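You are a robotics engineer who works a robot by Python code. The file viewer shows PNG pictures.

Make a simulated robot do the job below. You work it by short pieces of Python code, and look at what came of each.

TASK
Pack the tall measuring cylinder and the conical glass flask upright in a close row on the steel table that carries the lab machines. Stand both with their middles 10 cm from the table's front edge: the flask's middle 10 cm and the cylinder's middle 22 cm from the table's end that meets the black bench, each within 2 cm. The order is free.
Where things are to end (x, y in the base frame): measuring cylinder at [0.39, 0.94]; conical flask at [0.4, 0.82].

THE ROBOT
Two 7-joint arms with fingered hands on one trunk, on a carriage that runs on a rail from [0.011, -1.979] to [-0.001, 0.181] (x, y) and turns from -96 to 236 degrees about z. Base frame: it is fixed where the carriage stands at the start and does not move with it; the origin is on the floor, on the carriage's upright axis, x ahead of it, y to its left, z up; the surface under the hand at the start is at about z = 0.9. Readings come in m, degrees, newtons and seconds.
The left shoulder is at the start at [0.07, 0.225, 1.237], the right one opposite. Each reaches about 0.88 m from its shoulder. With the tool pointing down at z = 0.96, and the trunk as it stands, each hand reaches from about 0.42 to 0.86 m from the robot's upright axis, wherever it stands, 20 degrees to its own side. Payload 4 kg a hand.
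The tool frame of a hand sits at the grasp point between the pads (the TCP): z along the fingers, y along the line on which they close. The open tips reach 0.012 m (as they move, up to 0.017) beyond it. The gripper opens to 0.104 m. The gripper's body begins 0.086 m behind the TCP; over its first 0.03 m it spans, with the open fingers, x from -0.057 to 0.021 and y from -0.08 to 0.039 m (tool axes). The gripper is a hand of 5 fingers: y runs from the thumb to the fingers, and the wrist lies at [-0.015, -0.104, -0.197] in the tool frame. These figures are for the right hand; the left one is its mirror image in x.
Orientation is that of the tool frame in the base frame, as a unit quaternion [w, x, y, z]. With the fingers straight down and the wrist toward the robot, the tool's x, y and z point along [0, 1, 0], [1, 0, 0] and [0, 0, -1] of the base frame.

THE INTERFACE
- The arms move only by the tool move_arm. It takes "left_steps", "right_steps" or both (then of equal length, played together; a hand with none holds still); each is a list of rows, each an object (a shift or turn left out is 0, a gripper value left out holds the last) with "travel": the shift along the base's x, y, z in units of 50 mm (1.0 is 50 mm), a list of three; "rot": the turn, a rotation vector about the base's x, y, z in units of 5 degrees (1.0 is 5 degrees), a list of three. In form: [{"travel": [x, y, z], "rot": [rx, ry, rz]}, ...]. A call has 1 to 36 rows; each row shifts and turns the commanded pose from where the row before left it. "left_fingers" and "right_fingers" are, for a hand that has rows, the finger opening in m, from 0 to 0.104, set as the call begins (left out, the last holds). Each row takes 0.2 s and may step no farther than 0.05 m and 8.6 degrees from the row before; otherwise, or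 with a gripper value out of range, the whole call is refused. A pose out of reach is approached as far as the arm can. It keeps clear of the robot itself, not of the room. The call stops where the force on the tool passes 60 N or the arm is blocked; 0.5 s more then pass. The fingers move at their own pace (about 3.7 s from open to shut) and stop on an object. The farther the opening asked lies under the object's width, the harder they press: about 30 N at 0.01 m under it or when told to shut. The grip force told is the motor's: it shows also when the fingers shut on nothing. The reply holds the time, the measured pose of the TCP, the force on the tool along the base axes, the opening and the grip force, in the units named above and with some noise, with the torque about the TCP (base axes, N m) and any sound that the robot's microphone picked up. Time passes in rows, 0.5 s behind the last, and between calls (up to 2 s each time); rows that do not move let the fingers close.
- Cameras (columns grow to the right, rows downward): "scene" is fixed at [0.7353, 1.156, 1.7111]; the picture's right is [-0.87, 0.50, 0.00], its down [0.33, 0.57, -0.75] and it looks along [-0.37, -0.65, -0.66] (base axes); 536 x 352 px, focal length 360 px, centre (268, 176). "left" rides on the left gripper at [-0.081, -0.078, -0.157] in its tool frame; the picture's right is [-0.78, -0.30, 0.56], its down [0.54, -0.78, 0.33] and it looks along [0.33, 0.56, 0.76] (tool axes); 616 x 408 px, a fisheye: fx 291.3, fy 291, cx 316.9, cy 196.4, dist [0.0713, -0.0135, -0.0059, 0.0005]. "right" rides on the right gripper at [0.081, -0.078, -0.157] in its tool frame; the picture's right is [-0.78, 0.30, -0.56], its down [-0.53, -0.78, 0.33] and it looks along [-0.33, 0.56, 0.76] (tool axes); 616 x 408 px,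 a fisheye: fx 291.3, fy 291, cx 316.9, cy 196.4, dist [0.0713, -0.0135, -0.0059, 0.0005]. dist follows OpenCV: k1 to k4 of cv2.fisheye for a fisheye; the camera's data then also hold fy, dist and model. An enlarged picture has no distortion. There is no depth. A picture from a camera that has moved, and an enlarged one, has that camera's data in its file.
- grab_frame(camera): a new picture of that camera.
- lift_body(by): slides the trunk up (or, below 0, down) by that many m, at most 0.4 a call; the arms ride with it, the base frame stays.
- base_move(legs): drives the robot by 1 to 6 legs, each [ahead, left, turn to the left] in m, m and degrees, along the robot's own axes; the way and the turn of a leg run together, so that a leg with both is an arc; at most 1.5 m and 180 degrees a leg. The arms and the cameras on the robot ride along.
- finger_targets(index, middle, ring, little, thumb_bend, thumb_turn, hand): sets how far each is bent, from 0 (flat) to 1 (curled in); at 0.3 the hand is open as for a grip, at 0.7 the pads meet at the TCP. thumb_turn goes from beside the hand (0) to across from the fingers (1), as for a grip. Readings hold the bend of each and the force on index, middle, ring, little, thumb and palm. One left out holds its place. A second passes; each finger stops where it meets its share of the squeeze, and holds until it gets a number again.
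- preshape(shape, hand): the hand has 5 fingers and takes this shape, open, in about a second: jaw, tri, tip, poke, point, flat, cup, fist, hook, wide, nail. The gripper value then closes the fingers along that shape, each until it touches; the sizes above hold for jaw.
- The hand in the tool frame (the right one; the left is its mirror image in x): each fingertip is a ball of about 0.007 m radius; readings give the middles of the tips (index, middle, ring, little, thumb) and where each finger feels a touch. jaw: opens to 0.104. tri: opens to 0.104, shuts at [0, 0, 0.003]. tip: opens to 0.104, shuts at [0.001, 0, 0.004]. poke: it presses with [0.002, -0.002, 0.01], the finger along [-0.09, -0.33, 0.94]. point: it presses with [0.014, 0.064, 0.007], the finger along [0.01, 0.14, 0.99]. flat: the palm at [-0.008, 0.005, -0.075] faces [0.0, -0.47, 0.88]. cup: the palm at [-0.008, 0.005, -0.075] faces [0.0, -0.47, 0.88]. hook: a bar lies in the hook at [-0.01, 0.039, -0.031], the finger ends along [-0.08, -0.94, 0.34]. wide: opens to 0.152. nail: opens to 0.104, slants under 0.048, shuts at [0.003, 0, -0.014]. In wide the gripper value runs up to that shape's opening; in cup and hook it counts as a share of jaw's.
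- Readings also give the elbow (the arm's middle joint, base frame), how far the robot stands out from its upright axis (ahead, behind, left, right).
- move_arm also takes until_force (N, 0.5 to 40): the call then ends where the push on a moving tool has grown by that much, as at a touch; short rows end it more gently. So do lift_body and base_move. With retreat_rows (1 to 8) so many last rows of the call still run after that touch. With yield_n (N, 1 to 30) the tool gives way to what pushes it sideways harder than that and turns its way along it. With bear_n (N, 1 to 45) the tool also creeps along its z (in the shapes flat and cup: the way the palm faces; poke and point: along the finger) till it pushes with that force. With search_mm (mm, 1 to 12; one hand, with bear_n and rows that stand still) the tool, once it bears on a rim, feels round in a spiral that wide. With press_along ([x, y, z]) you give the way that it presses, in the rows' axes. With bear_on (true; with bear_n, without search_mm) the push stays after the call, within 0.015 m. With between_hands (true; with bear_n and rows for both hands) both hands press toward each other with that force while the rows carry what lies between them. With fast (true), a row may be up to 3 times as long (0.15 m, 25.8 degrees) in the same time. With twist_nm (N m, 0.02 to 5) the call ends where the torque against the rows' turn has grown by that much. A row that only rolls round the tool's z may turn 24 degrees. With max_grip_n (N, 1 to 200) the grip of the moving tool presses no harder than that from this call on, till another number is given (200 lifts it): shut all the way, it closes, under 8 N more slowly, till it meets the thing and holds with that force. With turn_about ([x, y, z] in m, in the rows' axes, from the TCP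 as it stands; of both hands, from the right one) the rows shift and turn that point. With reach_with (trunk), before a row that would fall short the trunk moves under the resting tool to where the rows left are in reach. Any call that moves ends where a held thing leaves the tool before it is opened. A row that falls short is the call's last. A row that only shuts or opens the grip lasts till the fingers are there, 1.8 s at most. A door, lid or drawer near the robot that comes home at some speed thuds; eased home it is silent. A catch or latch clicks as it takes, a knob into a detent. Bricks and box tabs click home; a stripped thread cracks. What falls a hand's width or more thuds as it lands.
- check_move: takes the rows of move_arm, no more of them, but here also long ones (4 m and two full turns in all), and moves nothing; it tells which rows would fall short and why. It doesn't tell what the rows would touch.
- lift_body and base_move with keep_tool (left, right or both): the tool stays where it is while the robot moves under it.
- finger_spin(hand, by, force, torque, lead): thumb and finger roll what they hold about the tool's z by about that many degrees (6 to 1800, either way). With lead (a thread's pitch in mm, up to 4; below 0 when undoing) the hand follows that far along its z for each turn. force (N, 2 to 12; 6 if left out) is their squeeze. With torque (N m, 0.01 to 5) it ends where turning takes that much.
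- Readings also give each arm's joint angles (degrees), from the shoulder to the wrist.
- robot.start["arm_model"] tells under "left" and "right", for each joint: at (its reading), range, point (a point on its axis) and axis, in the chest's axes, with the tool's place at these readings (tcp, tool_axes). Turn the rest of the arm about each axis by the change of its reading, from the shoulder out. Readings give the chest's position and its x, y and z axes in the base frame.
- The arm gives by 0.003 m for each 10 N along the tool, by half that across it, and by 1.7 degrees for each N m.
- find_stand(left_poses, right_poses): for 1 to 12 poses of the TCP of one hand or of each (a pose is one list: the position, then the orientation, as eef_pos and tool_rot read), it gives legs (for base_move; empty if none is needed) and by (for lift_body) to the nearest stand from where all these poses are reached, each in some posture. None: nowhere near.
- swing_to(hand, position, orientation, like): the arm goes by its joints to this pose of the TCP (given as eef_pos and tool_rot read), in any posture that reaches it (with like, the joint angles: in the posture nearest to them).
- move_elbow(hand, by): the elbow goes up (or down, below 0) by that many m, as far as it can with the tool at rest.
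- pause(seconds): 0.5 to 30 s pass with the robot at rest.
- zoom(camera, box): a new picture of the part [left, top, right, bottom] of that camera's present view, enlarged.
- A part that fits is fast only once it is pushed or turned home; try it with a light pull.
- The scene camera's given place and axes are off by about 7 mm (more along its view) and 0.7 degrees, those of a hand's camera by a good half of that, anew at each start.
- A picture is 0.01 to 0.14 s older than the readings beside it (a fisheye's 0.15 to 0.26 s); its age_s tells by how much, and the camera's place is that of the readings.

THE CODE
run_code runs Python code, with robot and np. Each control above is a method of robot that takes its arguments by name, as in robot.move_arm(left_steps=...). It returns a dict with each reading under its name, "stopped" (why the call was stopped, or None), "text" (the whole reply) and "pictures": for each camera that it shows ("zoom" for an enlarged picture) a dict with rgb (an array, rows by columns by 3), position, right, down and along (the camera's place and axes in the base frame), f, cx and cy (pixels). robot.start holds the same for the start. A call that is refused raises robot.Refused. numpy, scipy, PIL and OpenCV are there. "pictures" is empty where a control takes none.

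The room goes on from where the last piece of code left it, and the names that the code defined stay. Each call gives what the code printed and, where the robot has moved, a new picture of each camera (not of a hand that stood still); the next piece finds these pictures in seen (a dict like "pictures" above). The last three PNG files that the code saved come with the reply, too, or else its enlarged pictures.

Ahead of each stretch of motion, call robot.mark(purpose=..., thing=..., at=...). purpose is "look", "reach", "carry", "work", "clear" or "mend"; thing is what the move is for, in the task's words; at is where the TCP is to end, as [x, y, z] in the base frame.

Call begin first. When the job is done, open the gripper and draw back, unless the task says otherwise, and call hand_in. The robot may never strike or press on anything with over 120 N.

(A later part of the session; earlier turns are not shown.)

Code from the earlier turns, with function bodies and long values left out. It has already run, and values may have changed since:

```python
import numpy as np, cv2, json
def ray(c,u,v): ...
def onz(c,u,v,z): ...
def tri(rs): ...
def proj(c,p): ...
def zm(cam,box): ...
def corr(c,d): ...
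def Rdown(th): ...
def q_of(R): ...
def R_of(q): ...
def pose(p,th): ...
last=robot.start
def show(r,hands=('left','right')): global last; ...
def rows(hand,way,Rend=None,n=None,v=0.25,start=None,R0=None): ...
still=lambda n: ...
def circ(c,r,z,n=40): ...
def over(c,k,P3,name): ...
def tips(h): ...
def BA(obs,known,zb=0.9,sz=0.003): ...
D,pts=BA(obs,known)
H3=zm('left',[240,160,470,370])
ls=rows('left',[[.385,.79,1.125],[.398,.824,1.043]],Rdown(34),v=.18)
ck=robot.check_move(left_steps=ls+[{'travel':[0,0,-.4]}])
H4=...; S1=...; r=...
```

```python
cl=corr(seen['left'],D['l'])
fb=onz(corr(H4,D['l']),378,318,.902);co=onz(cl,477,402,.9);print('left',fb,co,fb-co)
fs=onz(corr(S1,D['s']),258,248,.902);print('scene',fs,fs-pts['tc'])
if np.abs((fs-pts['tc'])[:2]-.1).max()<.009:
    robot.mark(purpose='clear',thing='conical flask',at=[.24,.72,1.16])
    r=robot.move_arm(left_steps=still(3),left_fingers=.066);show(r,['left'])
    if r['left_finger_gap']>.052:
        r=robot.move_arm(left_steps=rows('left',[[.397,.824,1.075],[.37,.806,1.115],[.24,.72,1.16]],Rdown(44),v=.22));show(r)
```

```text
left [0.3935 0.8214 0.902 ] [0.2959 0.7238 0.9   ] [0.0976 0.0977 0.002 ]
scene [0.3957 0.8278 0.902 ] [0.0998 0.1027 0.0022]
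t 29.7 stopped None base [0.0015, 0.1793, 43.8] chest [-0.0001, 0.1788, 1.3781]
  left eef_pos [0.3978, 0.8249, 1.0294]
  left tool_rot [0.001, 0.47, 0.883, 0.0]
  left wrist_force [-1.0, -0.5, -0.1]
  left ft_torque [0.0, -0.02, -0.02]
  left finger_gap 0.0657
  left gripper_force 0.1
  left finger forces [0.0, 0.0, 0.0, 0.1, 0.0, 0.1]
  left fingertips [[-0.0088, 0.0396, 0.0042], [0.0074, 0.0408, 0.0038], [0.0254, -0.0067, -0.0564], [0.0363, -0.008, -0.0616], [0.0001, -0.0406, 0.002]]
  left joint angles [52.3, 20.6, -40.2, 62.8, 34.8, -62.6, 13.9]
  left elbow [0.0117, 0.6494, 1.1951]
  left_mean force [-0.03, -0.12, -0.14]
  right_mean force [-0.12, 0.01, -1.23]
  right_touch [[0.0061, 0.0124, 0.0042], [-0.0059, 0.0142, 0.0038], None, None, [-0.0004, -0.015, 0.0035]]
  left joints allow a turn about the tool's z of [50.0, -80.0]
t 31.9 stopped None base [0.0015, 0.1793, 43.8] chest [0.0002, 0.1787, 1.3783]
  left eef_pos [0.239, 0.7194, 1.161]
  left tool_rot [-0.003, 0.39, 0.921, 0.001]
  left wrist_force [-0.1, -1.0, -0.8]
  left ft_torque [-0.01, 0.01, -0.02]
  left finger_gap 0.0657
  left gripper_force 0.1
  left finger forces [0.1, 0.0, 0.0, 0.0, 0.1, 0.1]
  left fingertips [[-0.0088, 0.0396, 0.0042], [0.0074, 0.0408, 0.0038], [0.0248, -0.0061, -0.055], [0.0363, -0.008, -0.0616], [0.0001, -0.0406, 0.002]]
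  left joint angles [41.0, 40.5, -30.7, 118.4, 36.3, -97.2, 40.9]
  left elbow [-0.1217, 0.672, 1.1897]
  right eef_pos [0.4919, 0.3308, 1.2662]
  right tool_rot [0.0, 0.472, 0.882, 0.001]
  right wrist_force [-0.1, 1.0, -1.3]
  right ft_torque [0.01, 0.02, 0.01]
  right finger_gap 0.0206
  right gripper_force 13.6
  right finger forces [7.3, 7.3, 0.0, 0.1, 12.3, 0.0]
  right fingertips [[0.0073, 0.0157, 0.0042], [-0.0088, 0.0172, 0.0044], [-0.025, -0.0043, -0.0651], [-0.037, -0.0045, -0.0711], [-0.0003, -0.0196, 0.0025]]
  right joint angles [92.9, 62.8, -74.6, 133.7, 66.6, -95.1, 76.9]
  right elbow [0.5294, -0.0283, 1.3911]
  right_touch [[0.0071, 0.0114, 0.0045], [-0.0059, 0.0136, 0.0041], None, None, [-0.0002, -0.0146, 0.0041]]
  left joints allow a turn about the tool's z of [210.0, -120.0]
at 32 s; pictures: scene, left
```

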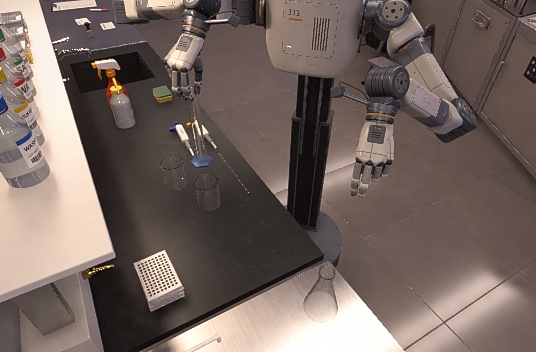

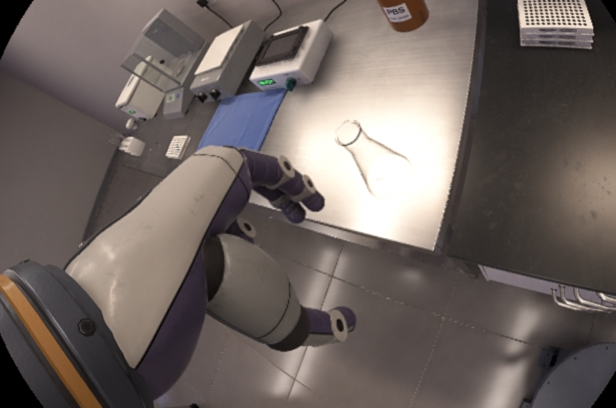

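```python
robot.mark(purpose='carry',thing='measuring cylinder',at=[.395,.944,1.124])
r=robot.base_move(legs=[[0,0,52]]);show(r,['right'])
rs=rows('right',[[.28,.885,1.24],[.36,.94,1.19],[.395,.9445,1.137]],Rdown(80),v=.2)
ck=robot.check_move(right_steps=rs+[{'travel':[0,0,-.4]}]);print(ck['text'])
F5=zm('right',[180,140,400,350])
```

```text
t 34.5 stopped None base [-0.0022, 0.1775, 96.0] chest [-0.0015, 0.1795, 1.3781]
  right eef_pos [0.179, 0.6616, 1.2656]
  right tool_rot [0.001, 0.036, 0.999, 0.001]
  right wrist_force [-0.2, -0.4, -1.0]
  right ft_torque [0.0, -0.03, -0.06]
  right finger_gap 0.0206
  right gripper_force 13.9
  right finger forces [7.3, 7.3, 0.0, 0.0, 12.2, 0.0]
  right fingertips [[0.0073, 0.0157, 0.0042], [-0.0088, 0.0172, 0.0044], [-0.025, -0.0043, -0.0651], [-0.037, -0.0045, -0.0711], [-0.0003, -0.0196, 0.0025]]
  right joint angles [92.9, 62.7, -74.6, 133.7, 66.7, -95.2, 76.9]
  right elbow [0.4887, 0.4736, 1.3934]
  right_touch [[0.0069, 0.0121, 0.0041], [-0.0054, 0.014, 0.0037], None, None, [-0.0003, -0.0149, 0.0029]]
every row is in reach
right fingertips at the last pose, as now bent (base frame): [[0.39, 0.961, 1.113], [0.407, 0.959, 1.113], [0.419, 0.935, 1.182], [0.431, 0.932, 1.188], [0.392, 0.924, 1.114]]
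at 34 s; pictures: scene, right, left, 076_zoom.png
```

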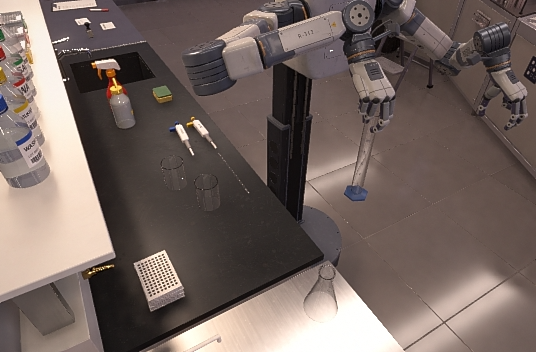

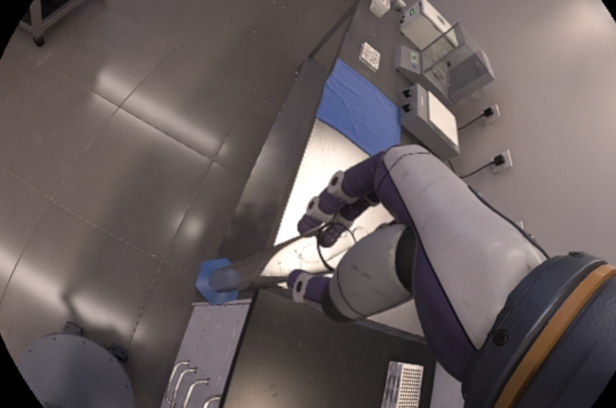

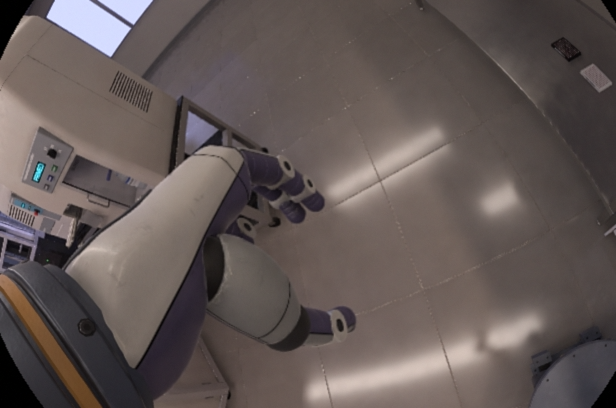

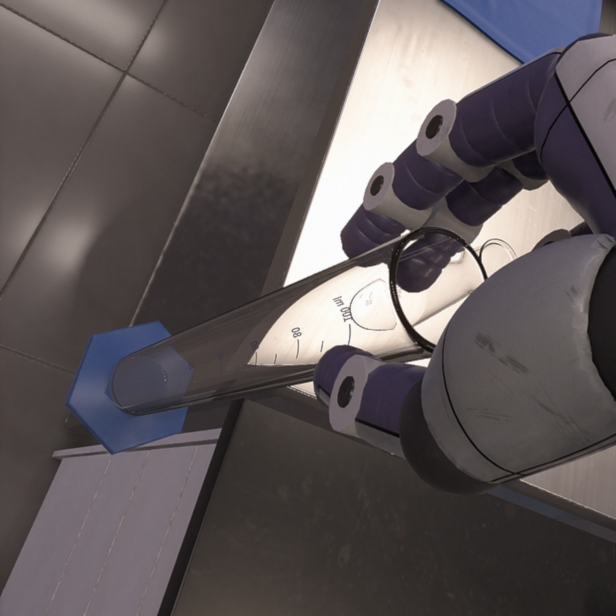

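```python
rs=rows('right',[[.28,.885,1.24],[.36,.94,1.19],[.396,.9445,1.137]],Rdown(80),v=.2)
robot.mark(purpose='carry',thing='measuring cylinder',at=[.396,.9445,1.124])
r=robot.move_arm(right_steps=rs);show(r,['right'])
if not r['stopped']:
    r=robot.move_arm(right_steps=[{'travel':[0,0,-.05]} for _ in range(9)],until_force=2.0);show(r,['right'])
F6=zm('right',[180,140,400,350]);S2=zm('scene',[230,200,420,352])
```

```text
t 38.0 stopped None base [-0.0022, 0.1775, 96.0] chest [-0.0007, 0.1798, 1.3776]
  right eef_pos [0.398, 0.9447, 1.138]
  right tool_rot [-0.001, 0.086, 0.996, -0.002]
  right wrist_force [0.3, 0.8, -0.2]
  right ft_torque [0.02, -0.01, 0.03]
  right finger_gap 0.0206
  right gripper_force 13.7
  right finger forces [7.4, 7.4, 0.0, 0.0, 12.4, 0.0]
  right fingertips [[0.0073, 0.0157, 0.0042], [-0.0088, 0.0172, 0.0044], [-0.025, -0.0043, -0.0651], [-0.037, -0.0045, -0.0711], [-0.0003, -0.0196, 0.0025]]
  right joint angles [78.9, 51.1, -77.1, 57.7, 66.5, -56.0, 26.6]
  right elbow [0.4426, 0.5217, 1.3395]
  right_touch [[0.0066, 0.0126, 0.004], [-0.006, 0.0141, 0.0045], None, None, [0.0003, -0.0152, 0.0041]]
  right joints allow a turn about the tool's z of [70.0, -50.0]
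t 40.1 stopped stopped in row 8 (right hand): the force on the tool changed by as much as was asked; the commanded pose now lies on the row's line, as far along as the tool got base [-0.0022, 0.1776, 96.0] chest [-0.0007, 0.18, 1.3776]
  right eef_pos [0.3972, 0.9454, 1.124]
  right tool_rot [-0.002, 0.086, 0.996, -0.002]
  right wrist_force [-0.6, 0.7, -1.5]
  right ft_torque [0.02, -0.02, -0.01]
  right finger_gap 0.021
  right gripper_force 14.0
  right finger forces [7.0, 7.9, 0.1, 0.0, 12.7, 0.0]
  right fingertips [[0.0073, 0.0157, 0.0042], [-0.0088, 0.0172, 0.0044], [-0.025, -0.0043, -0.0651], [-0.037, -0.0045, -0.0711], [-0.0003, -0.0196, 0.0025]]
  right joint angles [77.5, 51.0, -77.0, 57.8, 65.9, -54.7, 27.2]
  right elbow [0.4461, 0.5216, 1.3337]
  right_touch [[0.0061, 0.0115, 0.0039], [-0.0078, 0.0144, 0.0032], None, None, [0.0007, -0.0148, 0.0035]]
  right joints allow a turn about the tool's z of [70.0, -50.0]
  stopped in row 8 (right hand) the force on the tool changed by as much as was asked; the commanded pose now lies on the row's line, as far along as the tool got
at 40 s; pictures: scene, right, 080_zoom.png, 081_zoom.png
```

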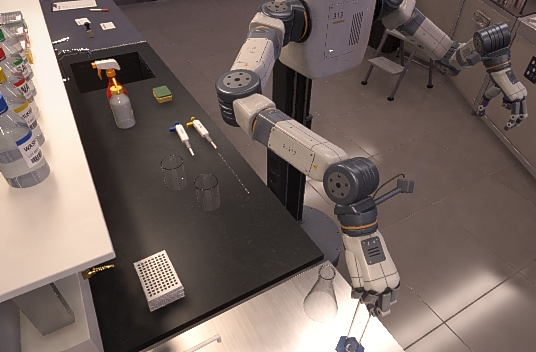

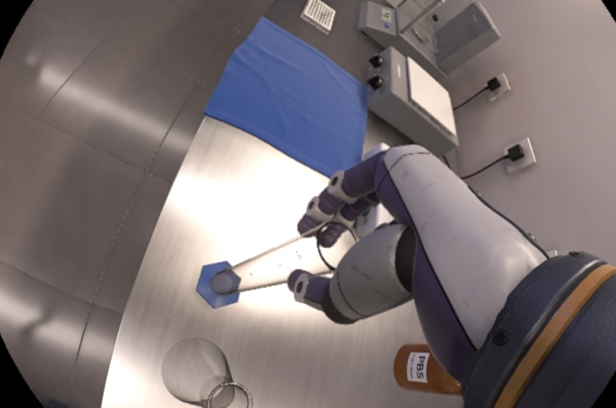

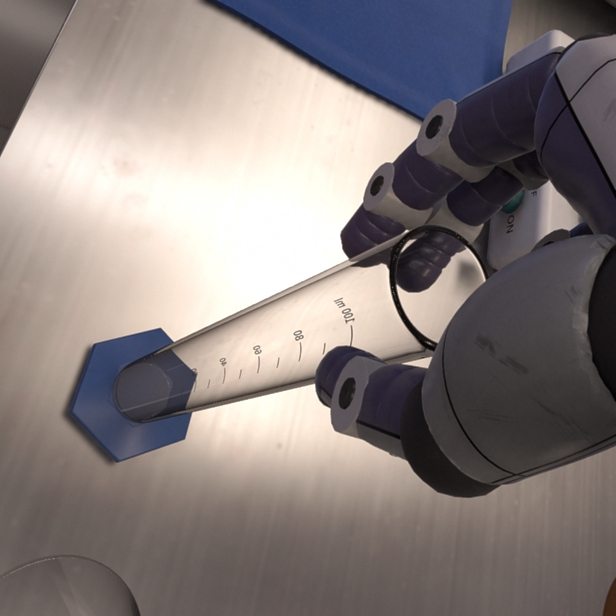

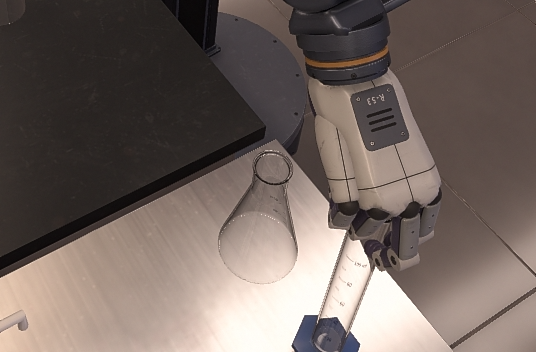

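```python
cr=corr(seen['right'],D['r'])
cb=onz(corr(F6,D['r']),133,395,.905);print('right',cb,'front edge',onz(cr,101,405,.9),onz(cr,150,245,.9),onz(cr,203,120,.9))
cs=onz(corr(S2,D['s']),328,338,.914);print('scene',cs,cs-pts['tc'])
if np.abs((cs-pts['tc'])[:2]-[.1,.22]).max()<.01:
    robot.mark(purpose='clear',thing='measuring cylinder',at=[.28,.76,1.26])
    r=robot.move_arm(right_steps=still(3),right_fingers=.066);show(r,['right'])
    if r['right_finger_gap']>.052:
        r=robot.move_arm(right_steps=rows('right',[[.397,.9445,1.18],[.378,.915,1.225],[.28,.76,1.26]],v=.2));show(r,['right'])
        S3=zm('scene',[250,230,436,352]);S4=zm('scene',[70,50,290,220])
```

```text
right [0.3969 0.9353 0.905 ] front edge [0.2962 0.7511 0.9   ] [0.2984 0.9551 0.9   ] [0.2936 1.1626 0.9   ]
scene [0.3963 0.9406 0.914 ] [0.1004 0.2154 0.0142]
t 41.9 stopped None base [-0.0022, 0.1775, 96.0] chest [-0.0009, 0.1795, 1.3776]
  right eef_pos [0.3984, 0.9425, 1.1225]
  right tool_rot [-0.002, 0.086, 0.996, -0.001]
  right wrist_force [0.5, -0.1, 0.4]
  right ft_torque [-0.02, -0.01, -0.01]
  right finger_gap 0.0675
  right gripper_force 0.1
  right finger forces [0.0, 0.1, 0.0, 0.0, 0.0, 0.1]
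  right fingertips [[0.009, 0.0405, 0.0043], [-0.0094, 0.0399, 0.0047], [-0.0244, -0.0073, -0.0548], [-0.0364, -0.0081, -0.0635], [-0.0003, -0.0405, 0.0027]]
  right joint angles [77.4, 51.1, -76.9, 57.9, 65.9, -54.6, 27.1]
  right elbow [0.4428, 0.5191, 1.3357]
  left_mean force [-0.01, 0.03, 0.06]
  right_mean force [0.03, 0.1, -0.16]
  right joints allow a turn about the tool's z of [70.0, -50.0]
t 44.7 stopped None base [-0.0022, 0.1775, 96.0] chest [-0.0009, 0.1793, 1.3776]
  right eef_pos [0.2791, 0.7625, 1.262]
  right tool_rot [-0.001, 0.085, 0.996, 0.0]
  right wrist_force [0.4, -0.3, 0.3]
  right ft_torque [0.0, 0.05, 0.03]
  right finger_gap 0.0675
  right gripper_force 0.0
  right finger forces [0.0, 0.0, 0.0, 0.0, 0.0, 0.0]
  right fingertips [[0.009, 0.0405, 0.0043], [-0.0094, 0.0399, 0.0047], [-0.0244, -0.0073, -0.0548], [-0.0371, -0.009, -0.0617], [-0.0003, -0.0405, 0.0027]]
  right joint angles [87.5, 67.9, -72.5, 113.0, 63.2, -85.4, 58.8]
  right elbow [0.5017, 0.4474, 1.3783]
  right joints allow a turn about the tool's z of [140.0, -200.0]
at 45 s; pictures: scene, right, 085_zoom.png, 086_zoom.png
```

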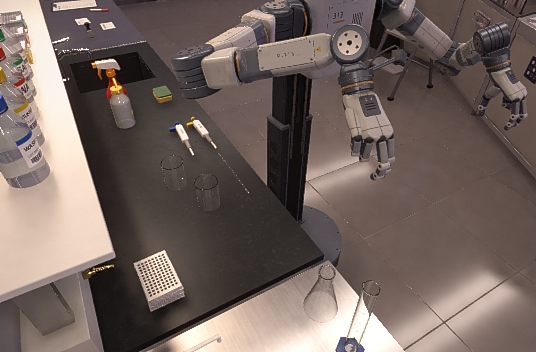

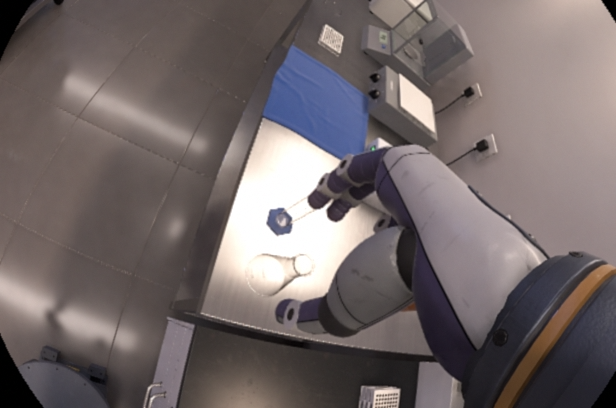

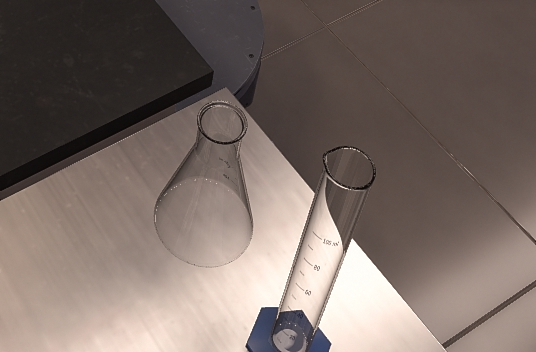

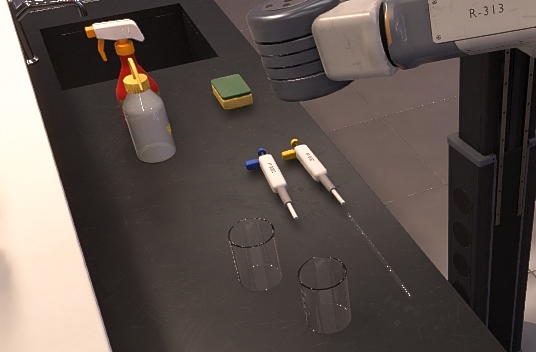

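```python
c=corr(S3,D['s']);co=onz(c,226,88,.9)
for n,p in [('flask base',onz(c,204,221,.902)),('flask rim',onz(c,222,122,1.044)),('cyl foot',onz(c,290,338,.914)),('cyl rim',onz(c,350,168,1.151))]: print(n,p,(p-co)[:2])
cr=corr(seen['right'],D['r']);co=onz(cr,199,313,.9)
print('hand cam',(onz(cr,266,275,.902)-co)[:2],(onz(cr,280,221,.905)-co)[:2])
```

```text
flask base [0.3947 0.8267 0.902 ] [0.0983 0.1017]
flask rim [0.3944 0.8254 1.044 ] [0.0981 0.1004]
cyl foot [0.3985 0.9423 0.914 ] [0.1022 0.2172]
cyl rim [0.3993 0.9436 1.151 ] [0.103  0.2185]
hand cam [0.1041 0.1027] [0.1053 0.2194]
at 45 s; pictures: none, as the robot has not moved
```

Request:
hand_in()

```text
Handed in.
```

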